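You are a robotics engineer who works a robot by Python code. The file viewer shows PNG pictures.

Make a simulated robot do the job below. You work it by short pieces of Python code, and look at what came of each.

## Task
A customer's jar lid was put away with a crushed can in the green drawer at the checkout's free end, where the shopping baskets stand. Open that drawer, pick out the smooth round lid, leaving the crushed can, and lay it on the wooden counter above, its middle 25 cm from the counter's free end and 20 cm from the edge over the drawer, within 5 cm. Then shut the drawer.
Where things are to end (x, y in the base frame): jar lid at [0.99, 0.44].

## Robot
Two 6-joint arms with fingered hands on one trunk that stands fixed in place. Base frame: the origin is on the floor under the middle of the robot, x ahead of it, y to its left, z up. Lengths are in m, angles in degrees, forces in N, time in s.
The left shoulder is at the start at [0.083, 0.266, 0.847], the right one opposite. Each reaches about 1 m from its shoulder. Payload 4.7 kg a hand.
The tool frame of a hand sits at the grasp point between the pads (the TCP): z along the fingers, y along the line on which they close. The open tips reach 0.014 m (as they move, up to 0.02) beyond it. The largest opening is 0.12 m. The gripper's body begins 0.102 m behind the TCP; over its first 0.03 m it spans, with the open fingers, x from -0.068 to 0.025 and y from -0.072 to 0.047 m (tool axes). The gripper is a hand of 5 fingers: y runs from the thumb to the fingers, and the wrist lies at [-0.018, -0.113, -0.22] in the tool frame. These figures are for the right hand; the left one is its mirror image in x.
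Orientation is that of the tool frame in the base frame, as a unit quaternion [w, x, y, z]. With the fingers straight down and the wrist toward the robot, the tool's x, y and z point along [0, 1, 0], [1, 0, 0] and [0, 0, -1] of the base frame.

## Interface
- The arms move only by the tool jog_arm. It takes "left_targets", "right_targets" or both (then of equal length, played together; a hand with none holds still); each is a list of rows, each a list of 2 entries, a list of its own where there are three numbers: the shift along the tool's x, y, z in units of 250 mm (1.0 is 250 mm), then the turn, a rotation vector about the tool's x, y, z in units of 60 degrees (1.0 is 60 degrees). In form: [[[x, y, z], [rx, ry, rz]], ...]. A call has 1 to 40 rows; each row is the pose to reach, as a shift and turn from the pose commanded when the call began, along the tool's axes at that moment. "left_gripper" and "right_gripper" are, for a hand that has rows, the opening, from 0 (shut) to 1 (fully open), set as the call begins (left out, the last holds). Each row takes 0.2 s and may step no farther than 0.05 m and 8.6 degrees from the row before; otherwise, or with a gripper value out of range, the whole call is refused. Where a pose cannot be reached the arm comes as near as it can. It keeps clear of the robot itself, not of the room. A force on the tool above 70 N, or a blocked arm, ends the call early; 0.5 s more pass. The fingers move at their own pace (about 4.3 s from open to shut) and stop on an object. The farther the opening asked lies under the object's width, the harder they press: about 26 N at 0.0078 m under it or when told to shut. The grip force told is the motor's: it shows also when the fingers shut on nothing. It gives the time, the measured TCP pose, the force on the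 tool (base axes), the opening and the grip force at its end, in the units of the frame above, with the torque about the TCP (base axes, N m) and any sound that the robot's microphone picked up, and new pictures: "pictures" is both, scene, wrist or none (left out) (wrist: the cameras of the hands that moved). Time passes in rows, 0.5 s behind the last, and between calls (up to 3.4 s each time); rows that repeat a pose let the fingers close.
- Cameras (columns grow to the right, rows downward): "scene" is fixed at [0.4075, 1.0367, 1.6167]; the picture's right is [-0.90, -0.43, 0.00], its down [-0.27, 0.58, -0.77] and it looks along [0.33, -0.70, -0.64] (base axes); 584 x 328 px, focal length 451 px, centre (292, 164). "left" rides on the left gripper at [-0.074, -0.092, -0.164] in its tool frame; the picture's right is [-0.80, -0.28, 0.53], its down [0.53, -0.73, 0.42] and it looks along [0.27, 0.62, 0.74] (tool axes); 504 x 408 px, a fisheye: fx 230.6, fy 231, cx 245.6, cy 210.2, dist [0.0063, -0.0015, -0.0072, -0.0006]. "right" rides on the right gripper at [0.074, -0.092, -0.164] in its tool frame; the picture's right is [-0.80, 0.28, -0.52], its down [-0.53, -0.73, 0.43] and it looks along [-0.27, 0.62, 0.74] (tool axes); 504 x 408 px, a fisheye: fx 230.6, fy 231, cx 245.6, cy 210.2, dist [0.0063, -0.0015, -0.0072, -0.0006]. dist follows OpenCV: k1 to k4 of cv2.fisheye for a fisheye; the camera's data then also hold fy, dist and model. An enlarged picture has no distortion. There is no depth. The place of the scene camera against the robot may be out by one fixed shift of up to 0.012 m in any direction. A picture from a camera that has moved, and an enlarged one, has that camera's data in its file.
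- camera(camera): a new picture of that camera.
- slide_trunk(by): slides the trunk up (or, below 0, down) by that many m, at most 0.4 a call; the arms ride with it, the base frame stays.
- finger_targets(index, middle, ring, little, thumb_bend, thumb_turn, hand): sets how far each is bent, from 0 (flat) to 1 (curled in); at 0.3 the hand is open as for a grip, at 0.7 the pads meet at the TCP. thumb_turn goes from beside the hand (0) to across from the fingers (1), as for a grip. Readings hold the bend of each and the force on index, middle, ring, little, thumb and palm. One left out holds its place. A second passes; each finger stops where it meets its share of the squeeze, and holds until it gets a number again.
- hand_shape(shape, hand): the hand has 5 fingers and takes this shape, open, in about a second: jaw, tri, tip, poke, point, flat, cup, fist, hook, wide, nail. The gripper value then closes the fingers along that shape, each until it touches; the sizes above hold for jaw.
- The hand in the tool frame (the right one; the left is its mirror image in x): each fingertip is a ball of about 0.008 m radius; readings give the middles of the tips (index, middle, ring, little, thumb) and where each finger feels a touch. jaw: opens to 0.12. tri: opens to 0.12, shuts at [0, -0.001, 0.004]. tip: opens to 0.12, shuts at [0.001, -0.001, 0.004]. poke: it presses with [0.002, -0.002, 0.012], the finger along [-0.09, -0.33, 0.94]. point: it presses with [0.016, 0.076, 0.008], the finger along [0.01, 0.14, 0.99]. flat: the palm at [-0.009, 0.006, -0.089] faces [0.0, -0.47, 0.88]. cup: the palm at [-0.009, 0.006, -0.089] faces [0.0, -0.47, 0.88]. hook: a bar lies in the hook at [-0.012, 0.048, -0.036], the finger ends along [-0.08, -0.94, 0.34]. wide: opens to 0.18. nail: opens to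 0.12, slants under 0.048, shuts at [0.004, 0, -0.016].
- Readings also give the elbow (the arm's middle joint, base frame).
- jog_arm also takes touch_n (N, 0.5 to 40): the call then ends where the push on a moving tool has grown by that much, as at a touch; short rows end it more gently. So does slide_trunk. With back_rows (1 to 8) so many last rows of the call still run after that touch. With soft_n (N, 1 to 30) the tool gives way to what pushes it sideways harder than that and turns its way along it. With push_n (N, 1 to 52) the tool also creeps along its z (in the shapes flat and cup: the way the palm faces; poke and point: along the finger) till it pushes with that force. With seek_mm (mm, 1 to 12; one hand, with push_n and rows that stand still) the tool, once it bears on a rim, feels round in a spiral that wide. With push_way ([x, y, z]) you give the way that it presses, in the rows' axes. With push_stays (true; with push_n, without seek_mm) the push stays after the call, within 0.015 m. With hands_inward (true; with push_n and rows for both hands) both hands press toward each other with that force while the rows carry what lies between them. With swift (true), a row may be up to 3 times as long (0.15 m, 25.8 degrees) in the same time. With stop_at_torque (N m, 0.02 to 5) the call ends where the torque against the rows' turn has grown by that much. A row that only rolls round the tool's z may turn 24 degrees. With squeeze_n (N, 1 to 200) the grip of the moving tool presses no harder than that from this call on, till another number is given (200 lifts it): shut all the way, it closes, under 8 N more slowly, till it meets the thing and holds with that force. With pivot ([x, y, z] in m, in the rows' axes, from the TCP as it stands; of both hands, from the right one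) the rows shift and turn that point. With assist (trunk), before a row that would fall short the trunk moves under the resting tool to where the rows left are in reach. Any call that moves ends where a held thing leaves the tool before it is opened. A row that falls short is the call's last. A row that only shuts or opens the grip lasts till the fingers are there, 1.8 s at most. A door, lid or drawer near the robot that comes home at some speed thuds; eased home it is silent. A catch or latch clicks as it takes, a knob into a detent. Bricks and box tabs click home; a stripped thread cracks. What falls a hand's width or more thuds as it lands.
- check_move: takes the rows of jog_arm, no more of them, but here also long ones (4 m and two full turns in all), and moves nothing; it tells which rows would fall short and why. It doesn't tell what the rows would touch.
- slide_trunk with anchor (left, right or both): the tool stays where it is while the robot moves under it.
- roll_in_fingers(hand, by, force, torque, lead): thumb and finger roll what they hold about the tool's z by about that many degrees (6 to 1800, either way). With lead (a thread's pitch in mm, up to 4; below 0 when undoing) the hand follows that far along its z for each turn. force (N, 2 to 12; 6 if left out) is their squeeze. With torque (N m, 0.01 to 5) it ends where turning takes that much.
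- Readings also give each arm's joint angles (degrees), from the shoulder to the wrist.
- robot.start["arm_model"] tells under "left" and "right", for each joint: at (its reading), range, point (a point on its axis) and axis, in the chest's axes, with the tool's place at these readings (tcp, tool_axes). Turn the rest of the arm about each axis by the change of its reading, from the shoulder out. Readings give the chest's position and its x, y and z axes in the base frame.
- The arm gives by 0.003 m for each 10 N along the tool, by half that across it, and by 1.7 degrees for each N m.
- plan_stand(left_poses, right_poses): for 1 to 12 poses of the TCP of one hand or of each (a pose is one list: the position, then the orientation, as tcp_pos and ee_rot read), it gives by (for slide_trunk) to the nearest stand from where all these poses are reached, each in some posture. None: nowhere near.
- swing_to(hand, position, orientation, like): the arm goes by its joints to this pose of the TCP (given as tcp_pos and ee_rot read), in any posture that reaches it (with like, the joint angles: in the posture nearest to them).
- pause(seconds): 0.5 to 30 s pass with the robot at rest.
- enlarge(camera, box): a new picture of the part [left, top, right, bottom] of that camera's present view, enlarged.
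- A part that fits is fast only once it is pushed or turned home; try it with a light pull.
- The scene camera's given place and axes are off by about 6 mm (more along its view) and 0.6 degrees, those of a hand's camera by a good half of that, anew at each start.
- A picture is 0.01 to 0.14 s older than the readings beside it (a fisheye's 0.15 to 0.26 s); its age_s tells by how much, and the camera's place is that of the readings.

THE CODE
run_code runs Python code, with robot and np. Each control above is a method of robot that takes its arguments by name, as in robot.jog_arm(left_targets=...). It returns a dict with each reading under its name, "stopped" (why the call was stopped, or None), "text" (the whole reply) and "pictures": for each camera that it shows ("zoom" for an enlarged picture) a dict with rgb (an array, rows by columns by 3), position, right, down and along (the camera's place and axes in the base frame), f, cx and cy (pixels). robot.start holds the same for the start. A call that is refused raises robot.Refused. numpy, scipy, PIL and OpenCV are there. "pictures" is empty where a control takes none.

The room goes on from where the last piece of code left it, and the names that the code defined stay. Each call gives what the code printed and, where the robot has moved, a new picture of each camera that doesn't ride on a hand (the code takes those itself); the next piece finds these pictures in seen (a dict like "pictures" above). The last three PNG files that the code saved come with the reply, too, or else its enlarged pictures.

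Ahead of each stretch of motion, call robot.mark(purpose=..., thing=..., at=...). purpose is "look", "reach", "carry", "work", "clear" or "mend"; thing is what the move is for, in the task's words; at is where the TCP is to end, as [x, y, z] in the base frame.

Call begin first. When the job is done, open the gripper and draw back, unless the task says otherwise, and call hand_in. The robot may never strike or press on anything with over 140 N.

Request:
begin()

```text
The code runs in /workdir/runs/start0.
t: 0.0
left_tcp_pos: [0.4132, 0.478, 1.0178]
left_ee_rot: [0.0, 0.707, 0.708, -0.001]
left_contact_force: [0.1, 0.3, 0.2]
left_wrist_torque: [0.0, -0.01, 0.0]
left_gripper_width: 0.1196
left_gripper_force: 0.0
left_shape: jaw
left_bend: [0.3, 0.3, 0.3, 0.3, 0.3, 0.97]
left_finger forces: [0.1, 0.0, 0.0, 0.0, 0.0, 0.0]
left_fingertips: [[-0.007, 0.0682, 0.0046], [0.0126, 0.068, 0.0051], [0.0333, 0.069, 0.0], [0.0511, 0.0673, -0.0225], [0.0002, -0.069, 0.0026]]
left_joint angles: [35.1, 128.4, 0.0, 107.7, 122.7, -76.9, 24.6]
left_elbow: [0.0191, 0.6015, 1.1041]
right_tcp_pos: [0.7074, 0.0308, 1.1235]
right_ee_rot: [0.0, 0.707, 0.707, -0.001]
right_contact_force: [-0.4, -0.1, 0.3]
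right_wrist_torque: [0.03, 0.0, 0.02]
right_gripper_width: 0.1195
right_gripper_force: 0.1
right_shape: jaw
right_bend: [0.3, 0.3, 0.3, 0.3, 0.3, 0.97]
right_finger forces: [0.0, 0.1, 0.0, 0.1, 0.0, 0.0]
right_fingertips: [[0.0072, 0.0676, 0.0048], [-0.0128, 0.0683, 0.0053], [-0.0331, 0.0691, 0.0004], [-0.0516, 0.0667, -0.0211], [0.0003, -0.0694, 0.0028]]
right_joint angles: [121.1, 7.9, 0.0, 35.1, 13.6, -115.0, 25.9]
right_elbow: [0.4332, -0.1207, 1.0857]
trunk travel left (down, up): [-0.32, 0.62]
chest position: [0.0024, 0.0021, 0.8419]
chest axes: [[1.0, -0.0002, -0.0033], [0.0002, 1.0, -0.0024], [0.0033, 0.0024, 1.0]]
at 0 s; pictures: scene
```

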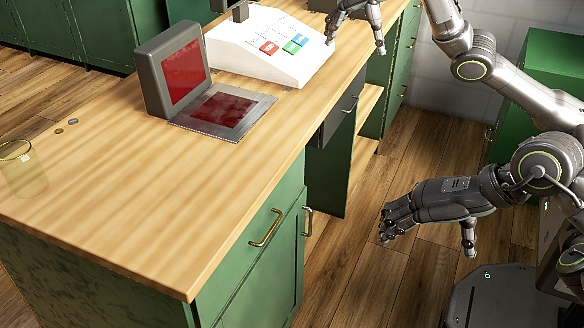

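```python
import json, numpy as np
from PIL import Image
print({k:(v if k not in('pictures',) else None) for k,v in robot.start.items() if k not in ('text',)})
p=robot.start['pictures']['scene']
print({k:v for k,v in p.items() if k!='rgb'})
Image.fromarray(p['rgb']).resize((1752,984),Image.LANCZOS).save('s.png')
for c in ['left','right']:
    r=robot.camera(camera=c); q=r['pictures'][c]
    print({k:v for k,v in q.items() if k!='rgb'})
    Image.fromarray(q['rgb']).resize((1008,816),Image.LANCZOS).save(c+'.png')
    globals()['p0'+c]=q
```

```text
{'stopped': None, 't': 0.0, 'left_tcp_pos': [0.4132, 0.478, 1.0178], 'left_ee_rot': [0.0, 0.707, 0.708, -0.001], 'left_contact_force': [0.1, 0.3, 0.2], 'left_wrist_torque': [0.0, -0.01, 0.0], 'left_gripper_width': 0.1196, 'left_gripper_force': 0.0, 'left_shape': 'jaw', 'left_bend': [0.3, 0.3, 0.3, 0.3, 0.3, 0.97], 'left_finger forces': [0.1, 0.0, 0.0, 0.0, 0.0, 0.0], 'left_fingertips': [[-0.007, 0.0682, 0.0046], [0.0126, 0.068, 0.0051], [0.0333, 0.069, 0.0], [0.0511, 0.0673, -0.0225], [0.0002, -0.069, 0.0026]], 'left_joint angles': [35.1, 128.4, 0.0, 107.7, 122.7, -76.9, 24.6], 'left_elbow': [0.0191, 0.6015, 1.1041], 'right_tcp_pos': [0.7074, 0.0308, 1.1235], 'right_ee_rot': [0.0, 0.707, 0.707, -0.001], 'right_contact_force': [-0.4, -0.1, 0.3], 'right_wrist_torque': [0.03, 0.0, 0.02], 'right_gripper_width': 0.1195, 'right_gripper_force': 0.1, 'right_shape': 'jaw', 'right_bend': [0.3, 0.3, 0.3, 0.3, 0.3, 0.97], 'right_finger forces': [0.0, 0.1, 0.0, 0.1, 0.0, 0.0], 'right_fingertips': [[0.0072, 0.0676, 0.0048], [-0.0128, 0.0683, 0.0053], [-0.0331, 0.0691, 0.0004], [-0.0516, 0.0667, -0.0211], [0.0003, -0.0694, 0.0028]], 'right_joint angles': [121.1, 7.9, 0.0, 35.1, 13.6, -115.0, 25.9], 'right_elbow': [0.4332, -0.1207, 1.0857], 'trunk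 travel left (down, up)': [-0.32, 0.62], 'chest position': [0.0024, 0.0021, 0.8419], 'chest axes': [[1.0, -0.0002, -0.0033], [0.0002, 1.0, -0.0024], [0.0033, 0.0024, 1.0]], 'pictures': None, 'arm_model': {'left': {'at': [35.14, 128.43, 0.0, 107.74, 122.72, -76.94, 24.61], 'range': [[-66.0, 170.0], [-23.0, 147.0], [0.0, 0.0], [2.0, 144.0], [-164.0, 164.0], [-115.0, 115.0], [-172.0, 172.0]], 'point': [[0.0672, 0.1892, 0.001], [0.08, 0.2636, 0.0051], [0.0531, 0.3663, 0.0768], [0.0167, 0.6003, 0.262], [0.106, 0.5808, 0.3218], [0.2925, 0.4904, 0.4006], [0.3258, 0.4906, 0.3568]], 'axis': [[0.001, -0.9546, -0.2978], [0.8159, -0.1714, 0.5522], [0.0, 0.0, 0.0], [0.5386, 0.5728, -0.618], [-0.8412, 0.4075, -0.3554], [-0.3317, -0.908, -0.2559], [-0.606, -0.0028, 0.7954]], 'slides': [False, False, False, False, False, False, False], 'tcp': [0.4071, 0.4734, 0.1808], 'tool_axes': [[0.0006, 1.0, 0.0039], [1.0, -0.0006, 0.0053], [0.0053, 0.0039, -1.0]]}, 'right': {'at': [121.13, 7.91, 0.0, 35.08, 13.63, -115.05, 25.92], 'range': [[-66.0, 170.0], [-23.0, 147.0], [0.0, 0.0], [2.0, 144.0], [-164.0, 164.0], [-115.0, 115.0], [-172.0, 172.0]], 'point': [[0.0672, -0.1933, 0.0001], [0.0862, -0.2589, 0.0324], [0.1942, -0.22, 0.0891], [0.4295, -0.1211, 0.2481], [0.4998, -0.0811, 0.3215], [0.5866, 0.0059, 0.506], [0.6199, 0.0061, 0.4623]], 'axis': [[-0.001, -0.9561, 0.2932], [0.5197, -0.251, -0.8167], [0.0, 0.0, 0.0], [0.1368, -0.9191, 0.3695], [0.3914, 0.3928, 0.8322], [0.3474, -0.9005, 0.2616], [0.6062, 0.0028, -0.7953]], 'slides': [False, False, False, False, False, False, False], 'tcp': [0.7012, 0.0246, 0.2864], 'tool_axes': [[0.0002, 1.0, 0.0037], [1.0, -0.0003, 0.0055], [0.0055, 0.0037, -1.0]]}}}
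{'position': array([0.4075, 1.0367, 1.6167]), 'right': array([-0.9044, -0.4267,  0.    ]), 'down': array([-0.272 ,  0.5767, -0.7704]), 'along': array([ 0.3287, -0.6967, -0.6376]), 'f': 450.6, 'cx': 292.0, 'cy': 164.0, 'age_s': 0.082}
{'position': array([0.3219, 0.4055, 1.1846]), 'right': array([-0.28  , -0.8046, -0.5237]), 'down': array([-0.7328,  0.5315, -0.4248]), 'along': array([ 0.6202,  0.2648, -0.7384]), 'f': 230.6, 'cx': 245.6, 'cy': 210.2, 'fy': 231.0, 'dist': array([ 0.0063, -0.0015, -0.0072, -0.0006]), 'model': 'fisheye', 'age_s': 0.222}
{'position': array([0.6155, 0.1022, 1.2876]), 'right': array([ 0.2788, -0.8042,  0.5248]), 'down': array([-0.7336, -0.531 , -0.4241]), 'along': array([ 0.6198, -0.2668, -0.738 ]), 'f': 230.6, 'cx': 245.6, 'cy': 210.2, 'fy': 231.0, 'dist': array([ 0.0063, -0.0015, -0.0072, -0.0006]), 'model': 'fisheye', 'age_s': 0.212}
at 0 s; pictures: s.png, left.png, right.png
```

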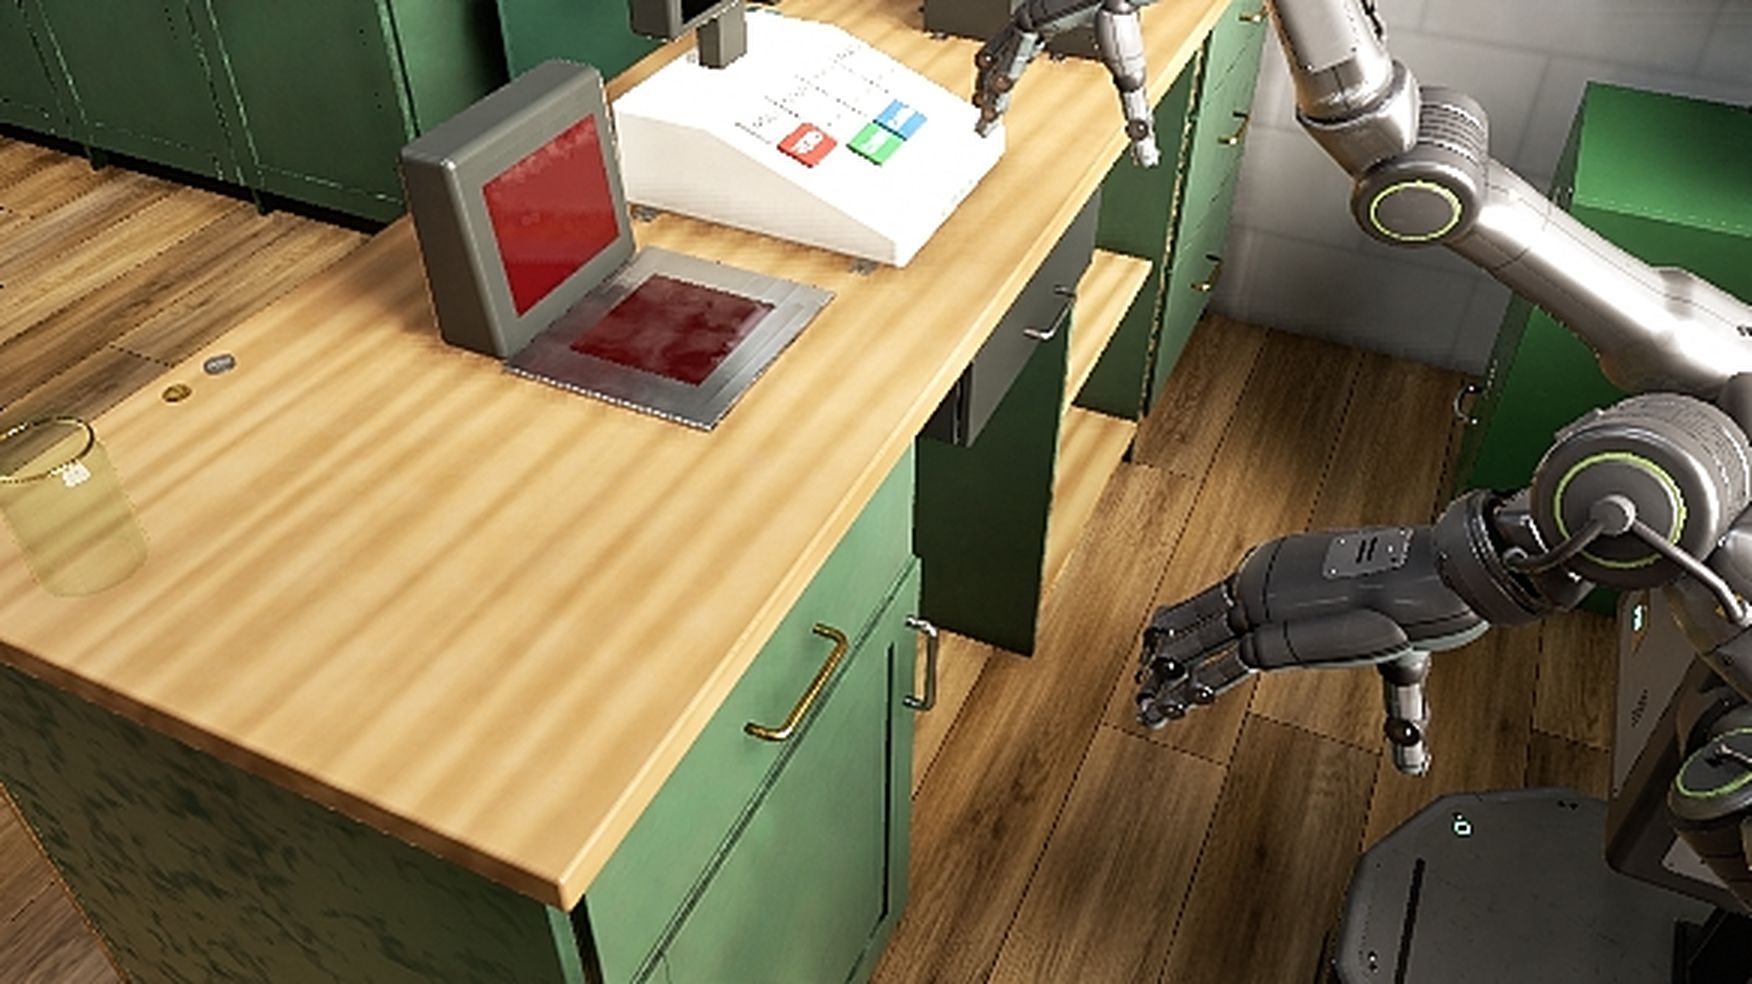

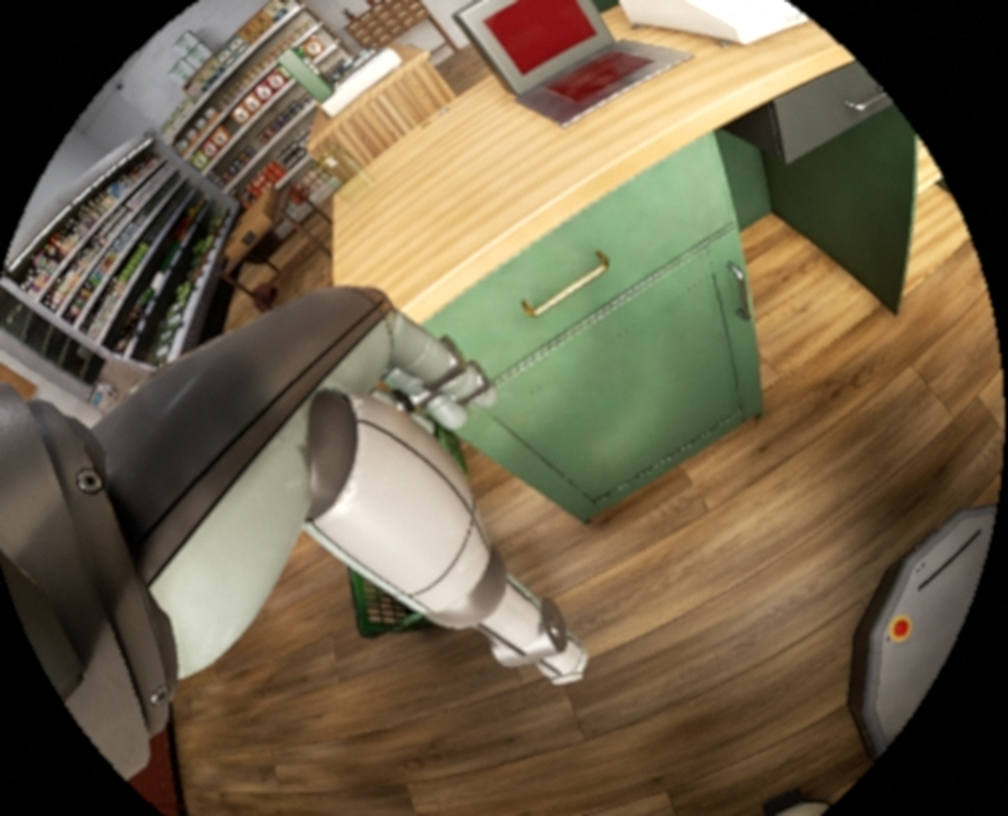

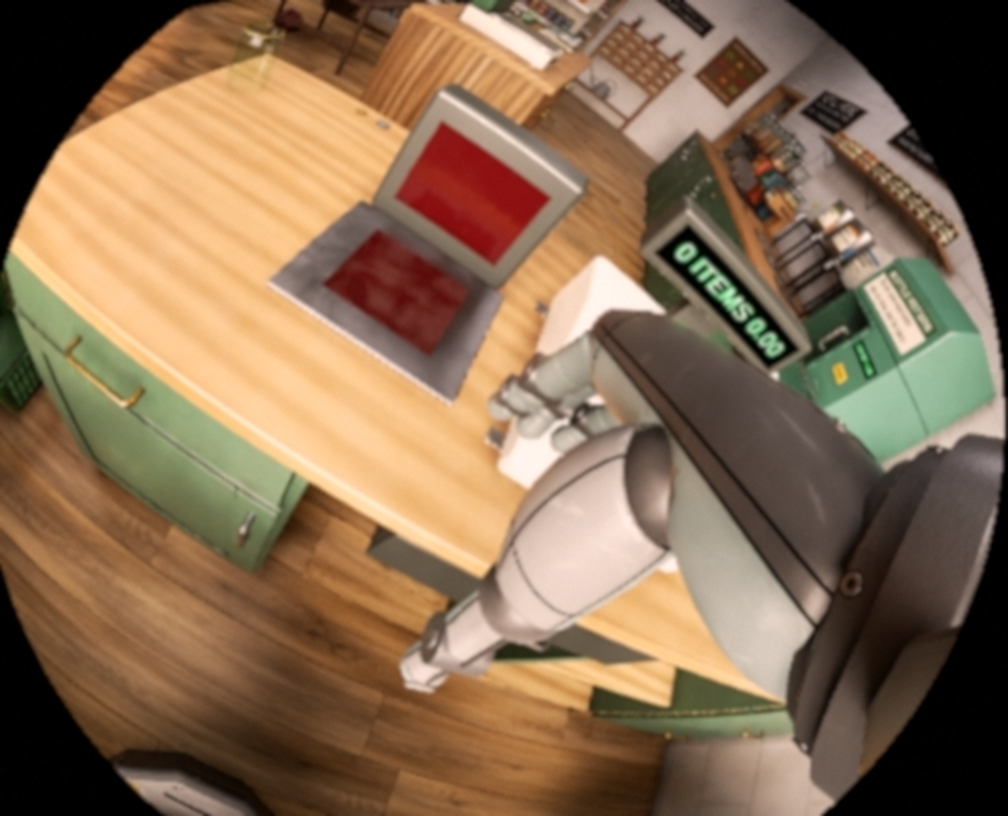

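```python
import cv2
from scipy.spatial.transform import Rotation as R, Slerp
np.set_printoptions(precision=4,suppress=True)
def ray(p,u,v):
    if p.get('model')=='fisheye':
        K=np.array([[p['f'],0,p['cx']],[0,p['fy'],p['cy']],[0,0,1]])
        x,y=cv2.fisheye.undistortPoints(np.array([[[u,v]]],float),K,np.array(p['dist'],float))[0,0]
    else:
        x=(u-p['cx'])/p['f']; y=(v-p['cy'])/p.get('fy',p['f'])
    d=x*np.array(p['right'])+y*np.array(p['down'])+np.array(p['along'])
    return np.array(p['position']),d/np.linalg.norm(d)
def proj(p,X):
    d=np.array(X)-np.array(p['position']); c=np.array([d@p['right'],d@p['down'],d@p['along']])
    if p.get('model')=='fisheye':
        r=np.hypot(c[0],c[1]); th=np.arctan2(r,c[2]); k=p['dist']
        td=th*(1+k[0]*th**2+k[1]*th**4+k[2]*th**6+k[3]*th**8)
        return np.array([p['cx']+p['f']*td*c[0]/r,p['cy']+p['fy']*td*c[1]/r])
    return np.array([p['cx']+p['f']*c[0]/c[2],p['cy']+p.get('fy',p['f'])*c[1]/c[2]])
def tri(*rs):
    A=np.zeros((3,3));b=np.zeros(3)
    for o,d in rs:
        M=np.eye(3)-np.outer(d,d);A+=M;b+=M@o
    X=np.linalg.solve(A,b)
    return X,[round(float(np.linalg.norm(np.cross(X-o,d))),4) for o,d in rs]
def onpl(r,ax,val):
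    o,d=r; return o+d*(val-o[ax])/d[ax]
def zoom(c,box,name):
    z=robot.enlarge(camera=c,box=box)['pictures']['zoom']; Image.fromarray(z['rgb']).save(name+'.png'); print(name,z['rgb'].shape,{k:v for k,v in z.items() if k!='rgb'}); return z
p0s=robot.start['pictures']['scene']
zs=zoom('scene',[225,190,315,265],'zs')
zl=zoom('left',[245,110,325,175],'zl')
zr=zoom('right',[15,150,95,215],'zr')
```

```text
zs (328, 584, 3) {'position': array([0.4075, 1.0367, 1.6167]), 'right': array([-0.9044, -0.4267,  0.    ]), 'down': array([-0.272 ,  0.5767, -0.7704]), 'along': array([ 0.3287, -0.6967, -0.6376]), 'f': 1970.6, 'cx': 388.2, 'cy': -113.7, 'age_s': 0.082}
zl (504, 504, 3) {'position': array([0.3219, 0.4055, 1.1846]), 'right': array([-0.28  , -0.8046, -0.5237]), 'down': array([-0.7328,  0.5315, -0.4248]), 'along': array([ 0.6202,  0.2648, -0.7384]), 'f': 1303.4, 'cx': 3.5, 'cy': 666.6, 'age_s': 0.222}
zr (504, 504, 3) {'position': array([0.6155, 0.1022, 1.2876]), 'right': array([ 0.2788, -0.8042,  0.5248]), 'down': array([-0.7336, -0.531 , -0.4241]), 'along': array([ 0.6198, -0.2668, -0.738 ]), 'f': 573.4, 'cx': 941.4, 'cy': 365.2, 'age_s': 0.212}
at 0 s; pictures: zs.png, zl.png, zr.png
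```

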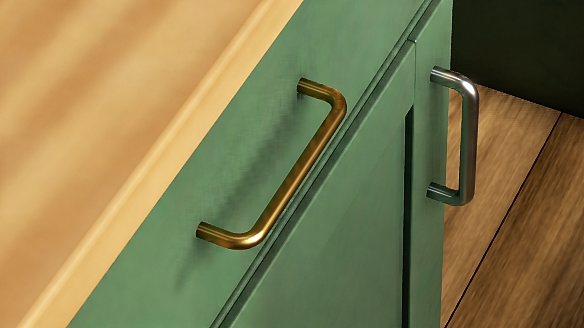

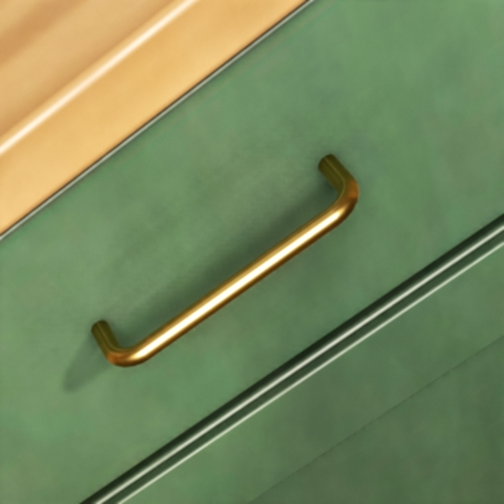

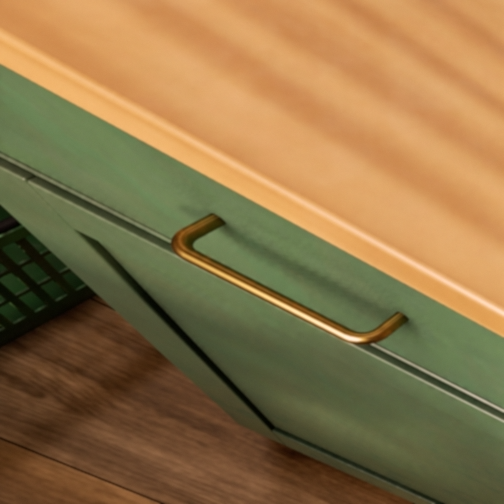

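```python
print('foot L',tri(ray(zs,199,230),ray(zl,99,326),ray(zr,217,219)))
print('foot R',tri(ray(zs,301,85),ray(zl,326,161),ray(zr,402,317)))
print('corner L',tri(ray(zs,250,246),ray(zl,118,366),ray(zr,173,245)))
print('corner R',tri(ray(zs,345,100),ray(zl,358,200),ray(zr,366,343)))
print('scanner corner',tri(ray(p0s,711/3,430/3),ray(p0left,564/2,126/2),ray(p0right,271/2,284/2)))
print('scanner corner2',tri(ray(p0s,835/3,294/3),ray(p0left,692/2,57/2),ray(p0right,452/2,402/2)))
print('drawer front bottom right',tri(ray(p0s,914/3,556/3),ray(p0left,735/2,222/2)))
for z in (0.88,0.9,0.92):
    print(z,[onpl(ray(p0s,u/3,v/3),2,z) for u,v in [(562,882),(915,405),(0,634)]])
z1=zoom('scene',[150,255,240,328],'z1')
z2=zoom('left',[190,40,400,250],'z2')
```

```text
foot L (array([0.7953, 0.4445, 0.7891]), [0.0063, 0.0023, 0.0042])
foot R (array([0.7943, 0.3251, 0.7904]), [0.0069, 0.003, 0.0043])
corner L (array([0.7658, 0.444 , 0.7895]), [0.0057, 0.0038, 0.0031])
corner R (array([0.7656, 0.3255, 0.7898]), [0.0074, 0.0047, 0.0031])
scanner corner (array([0.9332, 0.2505, 0.9037]), [0.0075, 0.0033, 0.0047])
scanner corner2 (array([0.9335, 0.0108, 0.9044]), [0.0108, 0.0067, 0.0045])
drawer front bottom right (array([0.8047, 0.1028, 0.6875]), [0.0042, 0.0042])
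0.88 [array([0.8019, 0.6673, 0.88  ]), array([0.8086, 0.1019, 0.88  ]), array([1.3161, 0.668 , 0.88  ])]
0.9 [array([0.7912, 0.6773, 0.9   ]), array([0.7977, 0.1273, 0.9   ]), array([1.2914, 0.678 , 0.9   ])]
0.92 [array([0.7805, 0.6873, 0.92  ]), array([0.7868, 0.1527, 0.92  ]), array([1.2668, 0.688 , 0.92  ])]
z1 (328, 584, 3) {'position': array([0.4075, 1.0367, 1.6167]), 'right': array([-0.9044, -0.4267,  0.    ]), 'down': array([-0.272 ,  0.5767, -0.7704]), 'along': array([ 0.3287, -0.6967, -0.6376]), 'f': 2024.6, 'cx': 727.8, 'cy': -408.9, 'age_s': 0.082}
z2 (504, 504, 3) {'position': array([0.3219, 0.4055, 1.1846]), 'right': array([-0.28  , -0.8046, -0.5237]), 'down': array([-0.7328,  0.5315, -0.4248]), 'along': array([ 0.6202,  0.2648, -0.7384]), 'f': 372.1, 'cx': 114.2, 'cy': 427.2, 'age_s': 0.222}
at 0 s; pictures: z1.png, z2.png
```

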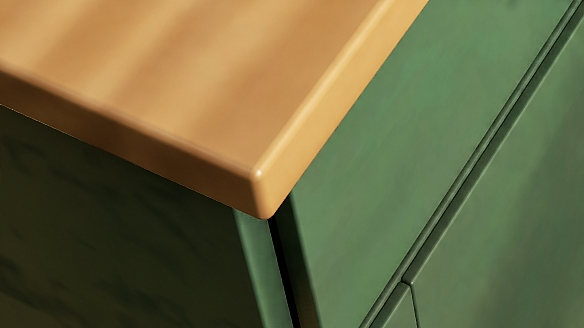

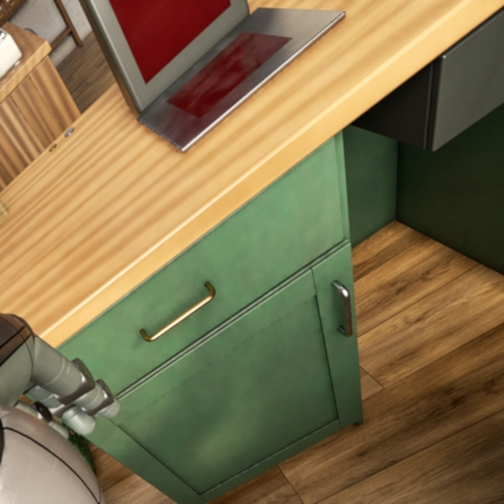

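```python
from scipy.optimize import least_squares
AM=robot.start['arm_model']['left']
CH0=np.array(robot.start['chest position']); CA=np.array(robot.start['chest axes']).T
def fk(q,dz=0,pts=False):
    Rm=np.eye(3);t=np.zeros(3);P=[]
    for i in range(7):
        a=np.array(AM['axis'][i]);p=np.array(AM['point'][i])
        P.append(Rm@p+t)
        if np.linalg.norm(a)<.5: continue
        Ri=R.from_rotvec(a/np.linalg.norm(a)*np.radians(q[i]-AM['at'][i])).as_matrix()
        t=t+Rm@(p-Ri@p);Rm=Rm@Ri
    c=CH0+[0,0,dz]
    pos=CA@(Rm@np.array(AM['tcp'])+t)+c; rot=CA@Rm@np.array(AM['tool_axes']).T
    if pts: return pos,rot,[CA@p+c for p in P]
    return pos,rot
print(fk(AM['at'],pts=True))
idx=[0,1,3,4,5,6]; rng=np.array(AM['range'])[idx]
def ik(pos,rot,dz,q0):
    def full(x):
        q=np.zeros(7);q[idx]=x;return q
    def f(x):
        p,r=fk(full(x),dz); return np.r_[p-pos,0.3*R.from_matrix(r@rot.T).as_rotvec()]
    x0=np.clip(np.array(q0,float)[idx],rng[:,0]+.01,rng[:,1]-.01)
    s=least_squares(f,x0,bounds=(rng[:,0],rng[:,1]),x_scale=50,max_nfev=80)
    return full(s.x),np.linalg.norm(s.fun)
R0=np.array([[0,1,0],[1,0,0],[0,0,-1.]]).T
def ori(tilt,yaw=0,roll=0):
    return R.from_euler('z',yaw,degrees=True).as_matrix()@R.from_euler('y',-tilt,degrees=True).as_matrix()@R0@R.from_euler('z',roll,degrees=True).as_matrix()
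print(ori(45))
for dz in (0,0.1,0.2,0.3):
  for tilt in (45,60,70):
    q=AM['at'];out=[]
    for x in (0.6,0.77,0.6,0.5,0.42):
        q,e=ik(np.array([x,0.385,0.79]),ori(tilt),dz,q); out.append((x,np.round(q[idx]).astype(int).tolist(),round(e,3)))
    print(dz,tilt,out[1:])
for dz in (0.1,0.2,0.3):
  for tilt in (10,15,20,25,30,40):
    q,e=ik(np.array([0.99,0.44,0.91]),ori(tilt,10),dz,AM['at']); print('place',dz,tilt,np.round(q[idx]),round(e,3))
```

```text
(array([0.4102, 0.4759, 1.0202]), array([[ 0.0008,  1.    ,  0.002 ],
       [ 1.    , -0.0008,  0.0015],
       [ 0.0015,  0.002 , -1.    ]]), [array([0.0696, 0.1913, 0.8422]), array([0.0825, 0.2657, 0.8461]), array([0.0558, 0.3686, 0.9176]), array([0.0201, 0.603 , 1.1024]), array([0.1096, 0.5837, 1.162 ]), array([0.2963, 0.4934, 1.2404]), array([0.3295, 0.4935, 1.1964])])
[[ 0.      0.7071  0.7071]
 [ 1.      0.      0.    ]
 [ 0.      0.7071 -0.7071]]
0 45 [(0.77, [38, 42, 114, 21, -67, 27], np.float64(0.0)), (0.6, [23, 64, 143, 24, -74, 53], np.float64(0.0)), (0.5, [-17, 123, 144, -13, -50, 131], np.float64(0.058)), (0.42, [-34, 116, 144, -42, -57, 140], np.float64(0.127))]
0 60 [(0.77, [30, 39, 116, 9, -49, 31], np.float64(0.0)), (0.6, [13, 57, 144, 3, -60, 55], np.float64(0.0)), (0.5, [-49, 140, 144, -48, -93, 155], np.float64(0.054)), (0.42, [-61, 125, 144, -71, -94, 148], np.float64(0.099))]
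0 70 [(0.77, [26, 36, 114, -3, -35, 37], np.float64(0.0)), (0.6, [8, 50, 142, -11, -48, 57], np.float64(0.0)), (0.5, [-12, 69, 144, -42, -41, 98], np.float64(0.052)), (0.42, [-66, 130, 144, -76, -107, 146], np.float64(0.079))]
0.1 45 [(0.77, [28, 36, 112, 16, -57, 24], np.float64(0.0)), (0.6, [10, 50, 140, 13, -65, 44], np.float64(0.0)), (0.5, [-10, 73, 144, 0, -46, 74], np.float64(0.05)), (0.42, [-66, 131, 144, -61, -86, 152], np.float64(0.08))]
0.1 60 [(0.77, [22, 32, 111, 3, -36, 29], np.float64(0.0)), (0.6, [2, 43, 138, -5, -45, 46], np.float64(0.0)), (0.5, [-15, 53, 144, -24, -37, 70], np.float64(0.032)), (0.42, [-34, 62, 144, -64, -33, 112], np.float64(0.064))]
0.1 70 [(0.77, [19, 29, 108, -12, -22, 39], np.float64(0.0)), (0.6, [-1, 37, 134, -21, -31, 54], np.float64(0.0)), (0.5, [-16, 43, 144, -37, -31, 72], np.float64(0.009)), (0.42, [-32, 48, 144, -76, -28, 112], np.float64(0.04))]
0.2 45 [(0.77, [20, 29, 107, 12, -44, 20], np.float64(0.0)), (0.6, [1, 37, 133, 7, -51, 33], np.float64(0.0)), (0.5, [-14, 44, 144, -1, -47, 44], np.float64(0.009)), (0.42, [-31, 51, 144, -22, -30, 67], np.float64(0.043))]
0.2 60 [(0.77, [16, 26, 103, -2, -22, 27], np.float64(0.0)), (0.6, [-5, 31, 128, -10, -28, 40], np.float64(0.0)), (0.5, [-19, 34, 139, -22, -26, 52], np.float64(0.0)), (0.42, [-33, 37, 144, -43, -21, 73], np.float64(0.006))]
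0.2 70 [(0.77, [14, 24, 98, -40, -8, 62], np.float64(0.0)), (0.6, [-7, 27, 123, -40, -14, 64], np.float64(0.0)), (0.5, [-21, 29, 133, -59, -14, 84], np.float64(0.0)), (0.42, [-34, 30, 139, -88, -15, 113], np.float64(0.0))]
0.3 45 [(0.77, [16, 24, 97, 10, -30, 15], np.float64(0.0)), (0.6, [-6, 27, 123, 5, -34, 23], np.float64(0.0)), (0.5, [-19, 29, 133, 0, -31, 29], np.float64(0.0)), (0.42, [-32, 31, 139, -8, -25, 37], np.float64(0.0))]
0.3 60 [(0.77, [12, 21, 91, -14, -7, 35], np.float64(0.0)), (0.6, [-9, 23, 115, -20, -10, 42], np.float64(0.0)), (0.5, [-23, 23, 125, -41, -8, 63], np.float64(0.0)), (0.42, [-34, 24, 130, -94, -7, 117], np.float64(0.0))]
0.3 70 [(0.77, [12, 19, 84, -153, -11, 171], np.float64(0.0)), (0.6, [-10, 20, 109, -139, -9, 158], np.float64(0.0)), (0.5, [-23, 20, 118, -147, -13, 167], np.float64(0.0)), (0.42, [-34, 21, 124, -152, -17, 172], np.float64(0.005))]
place 0.1 10 [ 92.  32.  10.  18. -56.  -1.] 0.019
place 0.1 15 [ 91.  32.  10.  18. -53.  -2.] 0.004
place 0.1 20 [ 81.  33.  30.  18. -58.   3.] 0.0
place 0.1 25 [ 76.  33.  41.  17. -58.   6.] 0.0
place 0.1 30 [ 71.  33.  49.  16. -56.   9.] 0.0
place 0.1 40 [ 65.  32.  58.  13. -49.  13.] 0.0
place 0.2 10 [ 85.  30.  10.  19. -50.  -1.] 0.01
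place 0.2 15 [ 78.  30.  23.  18. -53.   2.] 0.0
place 0.2 20 [ 71.  30.  37.  17. -54.   6.] 0.0
place 0.2 25 [ 67.  30.  45.  16. -52.   8.] 0.0
place 0.2 30 [ 63.  30.  51.  14. -49.  11.] 0.0
place 0.2 40 [ 57.  29.  58.  10. -41.  15.] 0.0
place 0.3 10 [ 78.  28.  10.  20. -43.  -1.] 0.011
place 0.3 15 [ 73.  28.  20.  19. -44.   1.] 0.0
place 0.3 20 [ 66.  28.  34.  17. -45.   6.] 0.0
place 0.3 25 [ 61.  28.  41.  15. -43.   9.] 0.0
place 0.3 30 [ 58.  27.  46.  13. -39.  11.] 0.0
place 0.3 40 [ 52.  26.  52.   6. -30.  17.] 0.0
at 0 s; pictures: none, as the robot has not moved
```

```python
from PIL import ImageDraw
ims=[]
for z,box in ((zs,(180,60,380,260)),(zl,(80,120,380,420)),(zr,(150,140,420,410))):
    ims.append(Image.fromarray(z['rgb']).crop(box).resize((800,800),Image.BICUBIC))
for i,im in enumerate(ims): im.save(f'h{i}.png')
```

```text
at 0 s; pictures: h0.png, h1.png, h2.png
```

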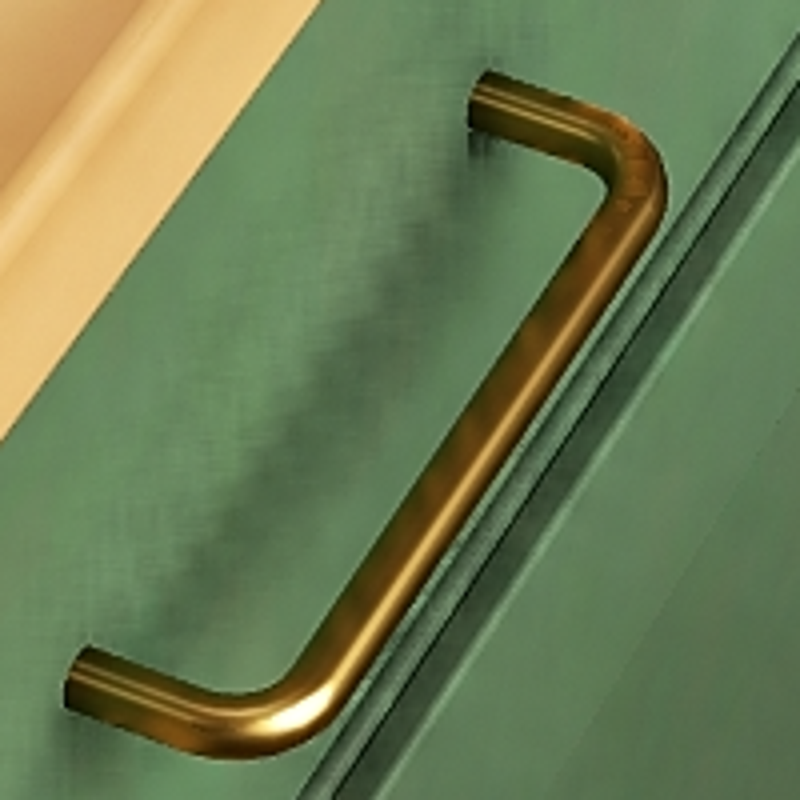

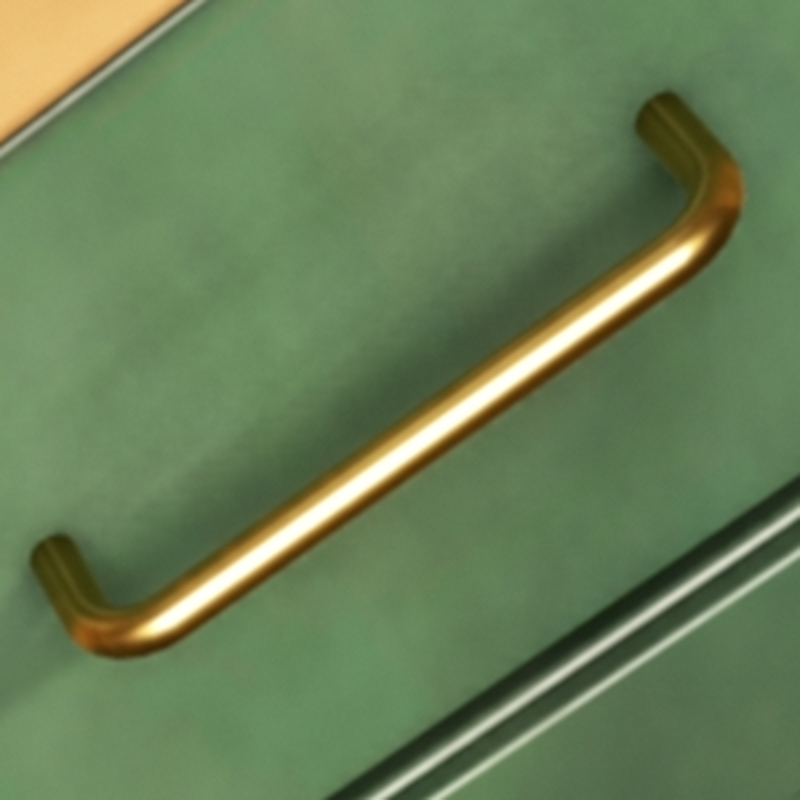

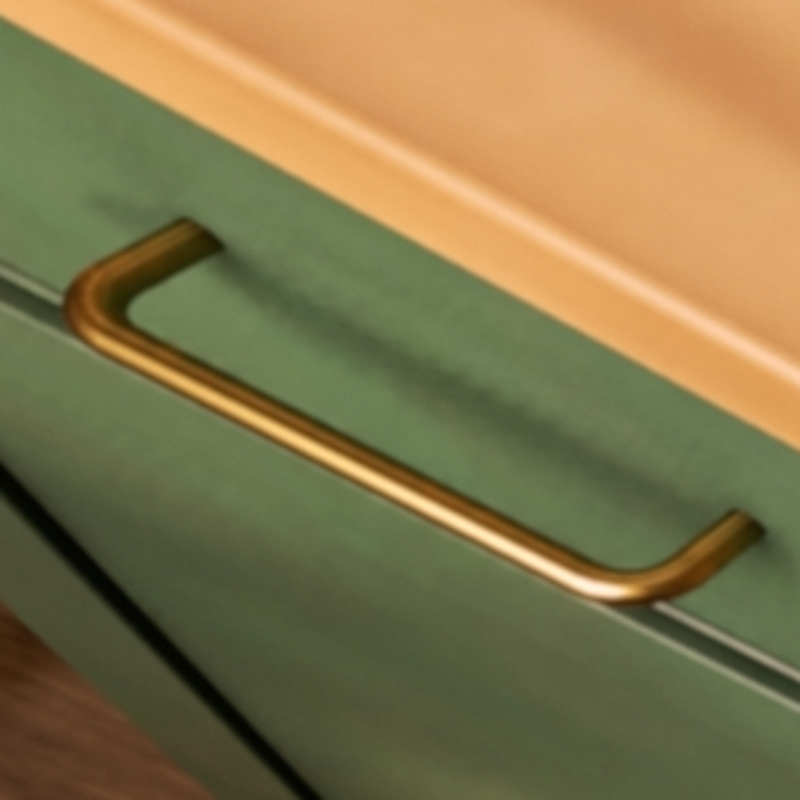

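```python
def a(u,v): return ray(zs,180+u/4,60+v/4)
def b(u,v): return ray(zl,80+u*300/800,120+v*300/800)
def c(u,v): return ray(zr,150+u*270/800,140+v*270/800)
for n,f,ps in (('scene',a,[(80,678),(483,99),(365,620),(580,295),(452,440),(512,440)]),('left',b,[(52,553),(658,112),(220,585),(630,290),(420,410),(420,463)]),('right',c,[(203,232),(750,521),(160,365),(530,555),(340,436),(340,478)])):
    print(n,[onpl(f(*p),2,0.79) for p in ps])
print(tri(a(80,678),b(52,553),c(203,232)),tri(a(483,99),b(658,112),c(750,521)))
print(tri(b(52,553),c(203,232)),tri(b(658,112),c(750,521)))
# fingertips as check of the cameras
def pose(r,h='left'):
    q=r[h+'_ee_rot']; return np.array(r[h+'_tcp_pos']),R.from_quat([q[1],q[2],q[3],q[0]]).as_matrix()
P,Rm=pose(robot.start)
tips=[P+Rm@np.array(t) for t in robot.start['left_fingertips']]
for cam,box,nm in (('scene',[370,195,490,265],'c1'),('left',[190,160,320,360],'c2')):
    z=robot.enlarge(camera=cam,box=box)['pictures']['zoom']; im=Image.fromarray(z['rgb']).resize((z['rgb'].shape[1]*2,z['rgb'].shape[0]*2),Image.BICUBIC); d=ImageDraw.Draw(im)
    for t in tips:
        u,v=proj(z,t)*2; rr=2*z['f']*0.008/((t-z['position'])@z['along']); d.ellipse([u-rr,v-rr,u+rr,v+rr],outline='red')
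    im.save(nm+'.png')
```

```text
scene [array([0.8014, 0.4417, 0.79  ]), array([0.8022, 0.3204, 0.79  ]), array([0.7712, 0.416 , 0.79  ]), array([0.7717, 0.3493, 0.79  ]), array([0.7755, 0.3817, 0.79  ]), array([0.7679, 0.3781, 0.79  ])]
left [array([0.7899, 0.4453, 0.79  ]), array([0.7897, 0.3267, 0.79  ]), array([0.7587, 0.4243, 0.79  ]), array([0.7591, 0.3471, 0.79  ]), array([0.7649, 0.3832, 0.79  ]), array([0.7547, 0.3879, 0.79  ])]
right [array([0.7914, 0.4426, 0.79  ]), array([0.791 , 0.3247, 0.79  ]), array([0.7613, 0.4229, 0.79  ]), array([0.7606, 0.3479, 0.79  ]), array([0.7651, 0.3911, 0.79  ]), array([0.757 , 0.3838, 0.79  ])]
(array([0.7954, 0.4443, 0.7889]), [0.0061, 0.003, 0.0034]) (array([0.7949, 0.325 , 0.79  ]), [0.0068, 0.0035, 0.0036])
(array([0.7928, 0.4452, 0.787 ]), [0.0005, 0.0005]) (array([0.7921, 0.326 , 0.7877]), [0.0004, 0.0004])
at 0 s; pictures: c1.png, c2.png
```

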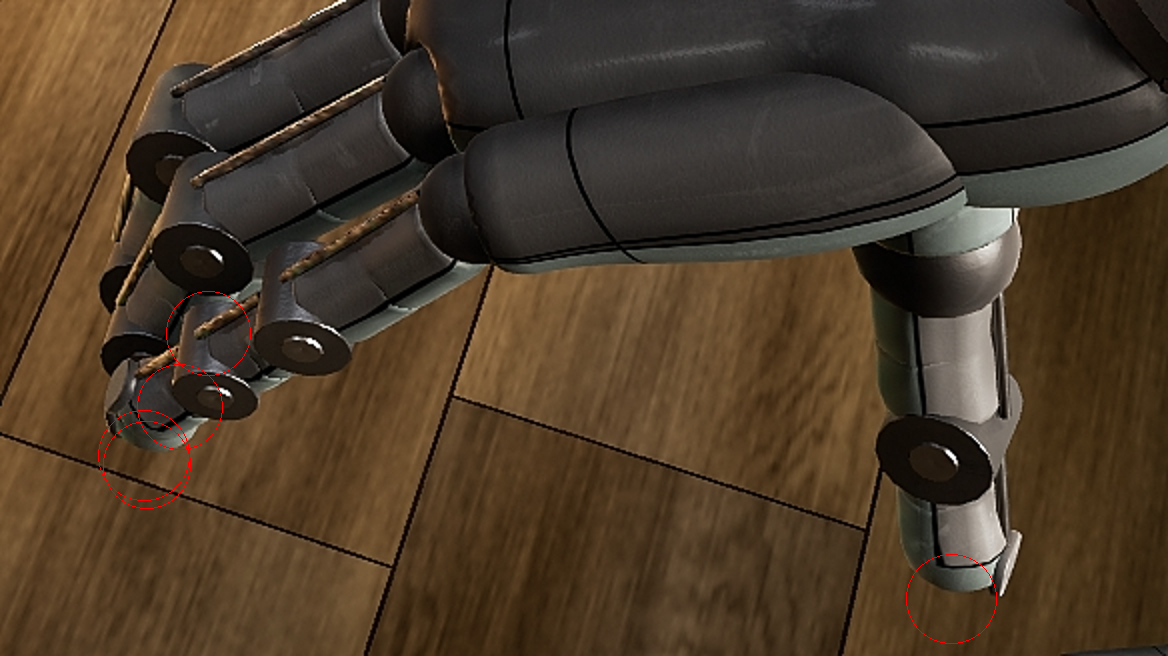

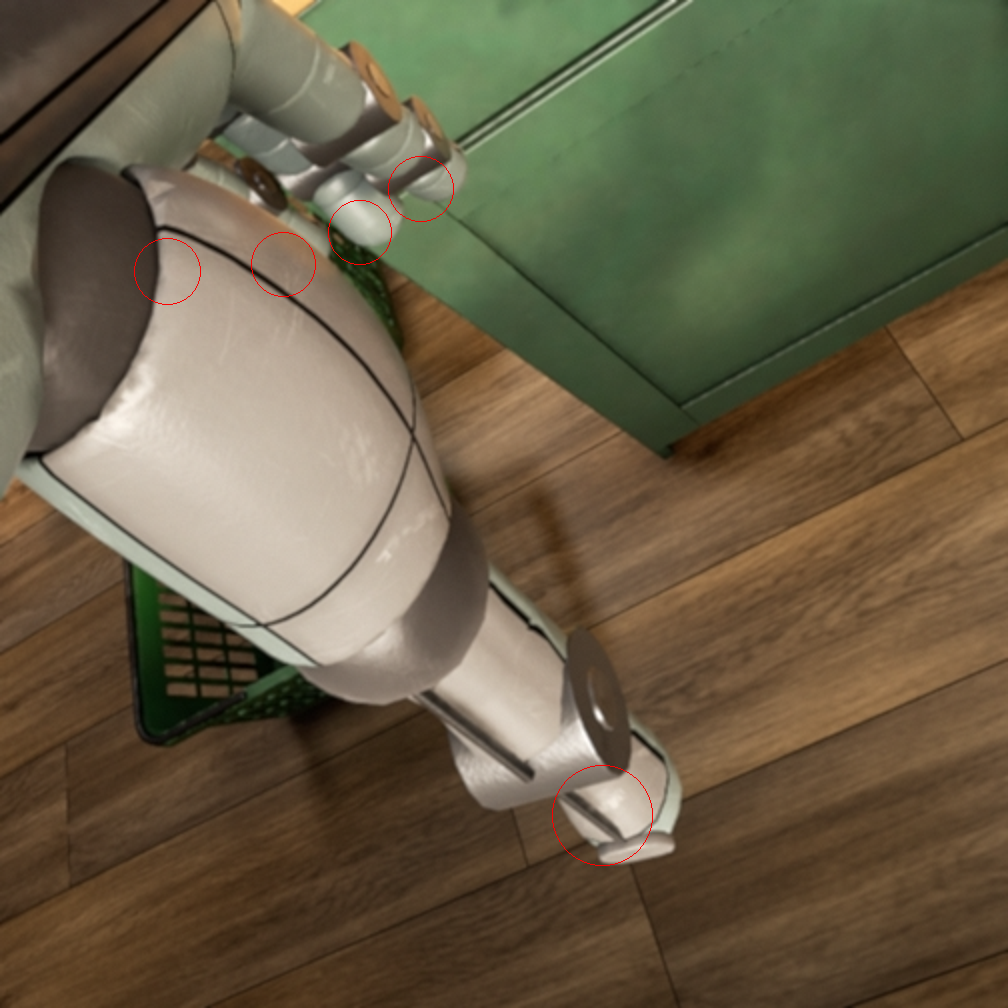

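```python
q=AM['at']
for dz in (0.05,0.1,0.15,0.2,0.25,0.28):
    q,e=ik(P,Rm,dz,q); print(dz,np.round(q[idx]),round(e,4))
for dz in (0.25,0.28):
  for tilt in (50,55):
    qq=q
    for x in (0.7,0.762,0.6,0.5,0.45,0.4):
        qq,e=ik(np.array([x,0.375,0.788]),ori(tilt),dz,qq); print(dz,tilt,x,np.round(qq[idx]),round(e,4),fk(qq,dz,True)[2][3])
def quat(Rm):
    q=R.from_matrix(Rm).as_quat(); return [q[3],q[0],q[1],q[2]]
print(robot.plan_stand(left_poses=[[0.762,0.375,0.788]+quat(ori(50)),[0.43,0.375,0.788]+quat(ori(50)),[0.99,0.44,0.91]+quat(ori(18,10)),[0.63,0.39,0.73]+quat(ori(18,10))])['text'])
```

```text
0.05 [ 47. 110. 115. 109. -92.  37.] 0.0071
0.1 [ 41. 110. 120. 106. -87.  40.] 0.0262
0.15 [ 34. 110. 125. 102. -82.  43.] 0.0405
0.2 [ 26. 110. 130.  96. -76.  47.] 0.0494
0.25 [ 17. 110. 135.  88. -69.  52.] 0.0524
0.28 [ 10. 110. 137.  82. -65.  56.] 0.0513
0.25 50 0.7 [  8.  25. 113.   4. -34.  22.] 0.0 [0.1618 0.4472 0.7144]
0.25 50 0.762 [ 15.  24. 103.   6. -31.  19.] 0.0 [0.2172 0.4344 0.7254]
0.25 50 0.6 [ -5.  28. 127.   1. -35.  27.] 0.0 [0.0664 0.4657 0.713 ]
0.25 50 0.5 [-19.  30. 138.  -5. -33.  34.] 0.0 [-0.0392  0.4787  0.7355]
0.25 50 0.45 [-26.  32. 142. -10. -30.  39.] 0.0 [-0.0958  0.4808  0.7581]
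0.25 50 0.4 [-35.  33. 144. -19. -23.  48.] 0.0068 [-0.1549  0.4786  0.7908]
0.25 55 0.7 [  6.  24. 111.  -0. -26.  24.] 0.0 [0.1505 0.439  0.7082]
0.25 55 0.762 [ 14.  23. 101.   2. -23.  22.] 0.0 [0.2073 0.428  0.7189]
0.25 55 0.6 [ -6.  26. 125.  -4. -27.  29.] 0.0 [0.0534 0.4537 0.7073]
0.25 55 0.5 [-20.  28. 136. -11. -24.  37.] 0.0 [-0.0525  0.4622  0.7303]
0.25 55 0.45 [-28.  29. 140. -18. -21.  44.] 0.0 [-0.1084  0.4621  0.7528]
0.25 55 0.4 [-36.  30. 142. -29. -17.  55.] 0.0 [-0.1645  0.4579  0.784 ]
0.28 50 0.7 [  6.  23. 110.   4. -29.  20.] 0.0 [0.1512 0.4348 0.7365]
0.28 50 0.762 [ 14.  23. 100.   5. -26.  17.] 0.0 [0.2083 0.4245 0.7477]
0.28 50 0.6 [ -6.  25. 124.   1. -30.  24.] 0.0 [0.054  0.4484 0.7347]
0.28 50 0.5 [-20.  27. 134.  -4. -27.  30.] 0.0 [-0.0515  0.4556  0.7565]
0.28 50 0.45 [-28.  28. 138.  -9. -24.  35.] 0.0 [-0.1068  0.4551  0.7782]
0.28 50 0.4 [-36.  28. 141. -16. -19.  42.] 0.0 [-0.1623  0.4508  0.8082]
0.28 55 0.7 [  5.  22. 108.  -1. -21.  23.] 0.0 [0.1413 0.427  0.7313]
0.28 55 0.762 [ 13.  22.  98.   1. -18.  21.] 0.0 [0.1995 0.4183 0.7423]
0.28 55 0.6 [ -8.  24. 121.  -4. -22.  27.] 0.0 [0.0429 0.4373 0.7303]
0.28 55 0.5 [-21.  25. 131. -11. -19.  35.] 0.0 [-0.0623  0.4408  0.7527]
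0.28 55 0.45 [-29.  25. 135. -18. -15.  42.] 0.0 [-0.1166  0.4387  0.7745]
0.28 55 0.4 [-37.  26. 138. -33. -11.  56.] 0.0 [-0.1703  0.4331  0.804 ]
by: None
at 0 s; pictures: scene
```

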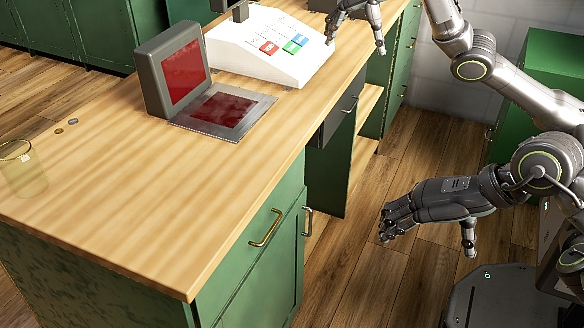

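```python
def ps(*L): return robot.plan_stand(left_poses=[list(map(float,p))+quat(o) for p,o in L])['text']
for t in (30,40,50,60):
    print(t,[ (x,ps(([x,0.375,0.788],ori(t)))) for x in (0.762,0.55,0.5,0.46,0.43)])
for t in (10,15,18,22,26,30,40):
    print(t,ps(([0.99,0.44,0.91],ori(t,10))),ps(([0.975,0.44,0.91],ori(t,10))),ps(([0.63,0.39,0.73],ori(t,10))))
```

```text
30 [(0.762, 'by: 0.0'), (0.55, 'by: 0.0'), (0.5, 'by: -0.2'), (0.46, 'by: -0.2'), (0.43, 'by: -0.3')]
40 [(0.762, 'by: 0.0'), (0.55, 'by: -0.1'), (0.5, 'by: -0.2'), (0.46, 'by: -0.3'), (0.43, 'by: 0.3')]
50 [(0.762, 'by: 0.0'), (0.55, 'by: -0.2'), (0.5, 'by: 0.3'), (0.46, 'by: 0.3'), (0.43, 'by: 0.3')]
60 [(0.762, 'by: 0.0'), (0.55, 'by: 0.2'), (0.5, 'by: 0.2'), (0.46, 'by: 0.2'), (0.43, 'by: 0.3')]
10 by: None by: None by: 0.0
15 by: None by: None by: 0.0
18 by: None by: None by: 0.0
22 by: None by: None by: 0.0
26 by: None by: 0.2 by: 0.0
30 by: 0.2 by: 0.2 by: 0.0
40 by: 0.1 by: 0.1 by: 0.0
at 0 s; pictures: scene
```

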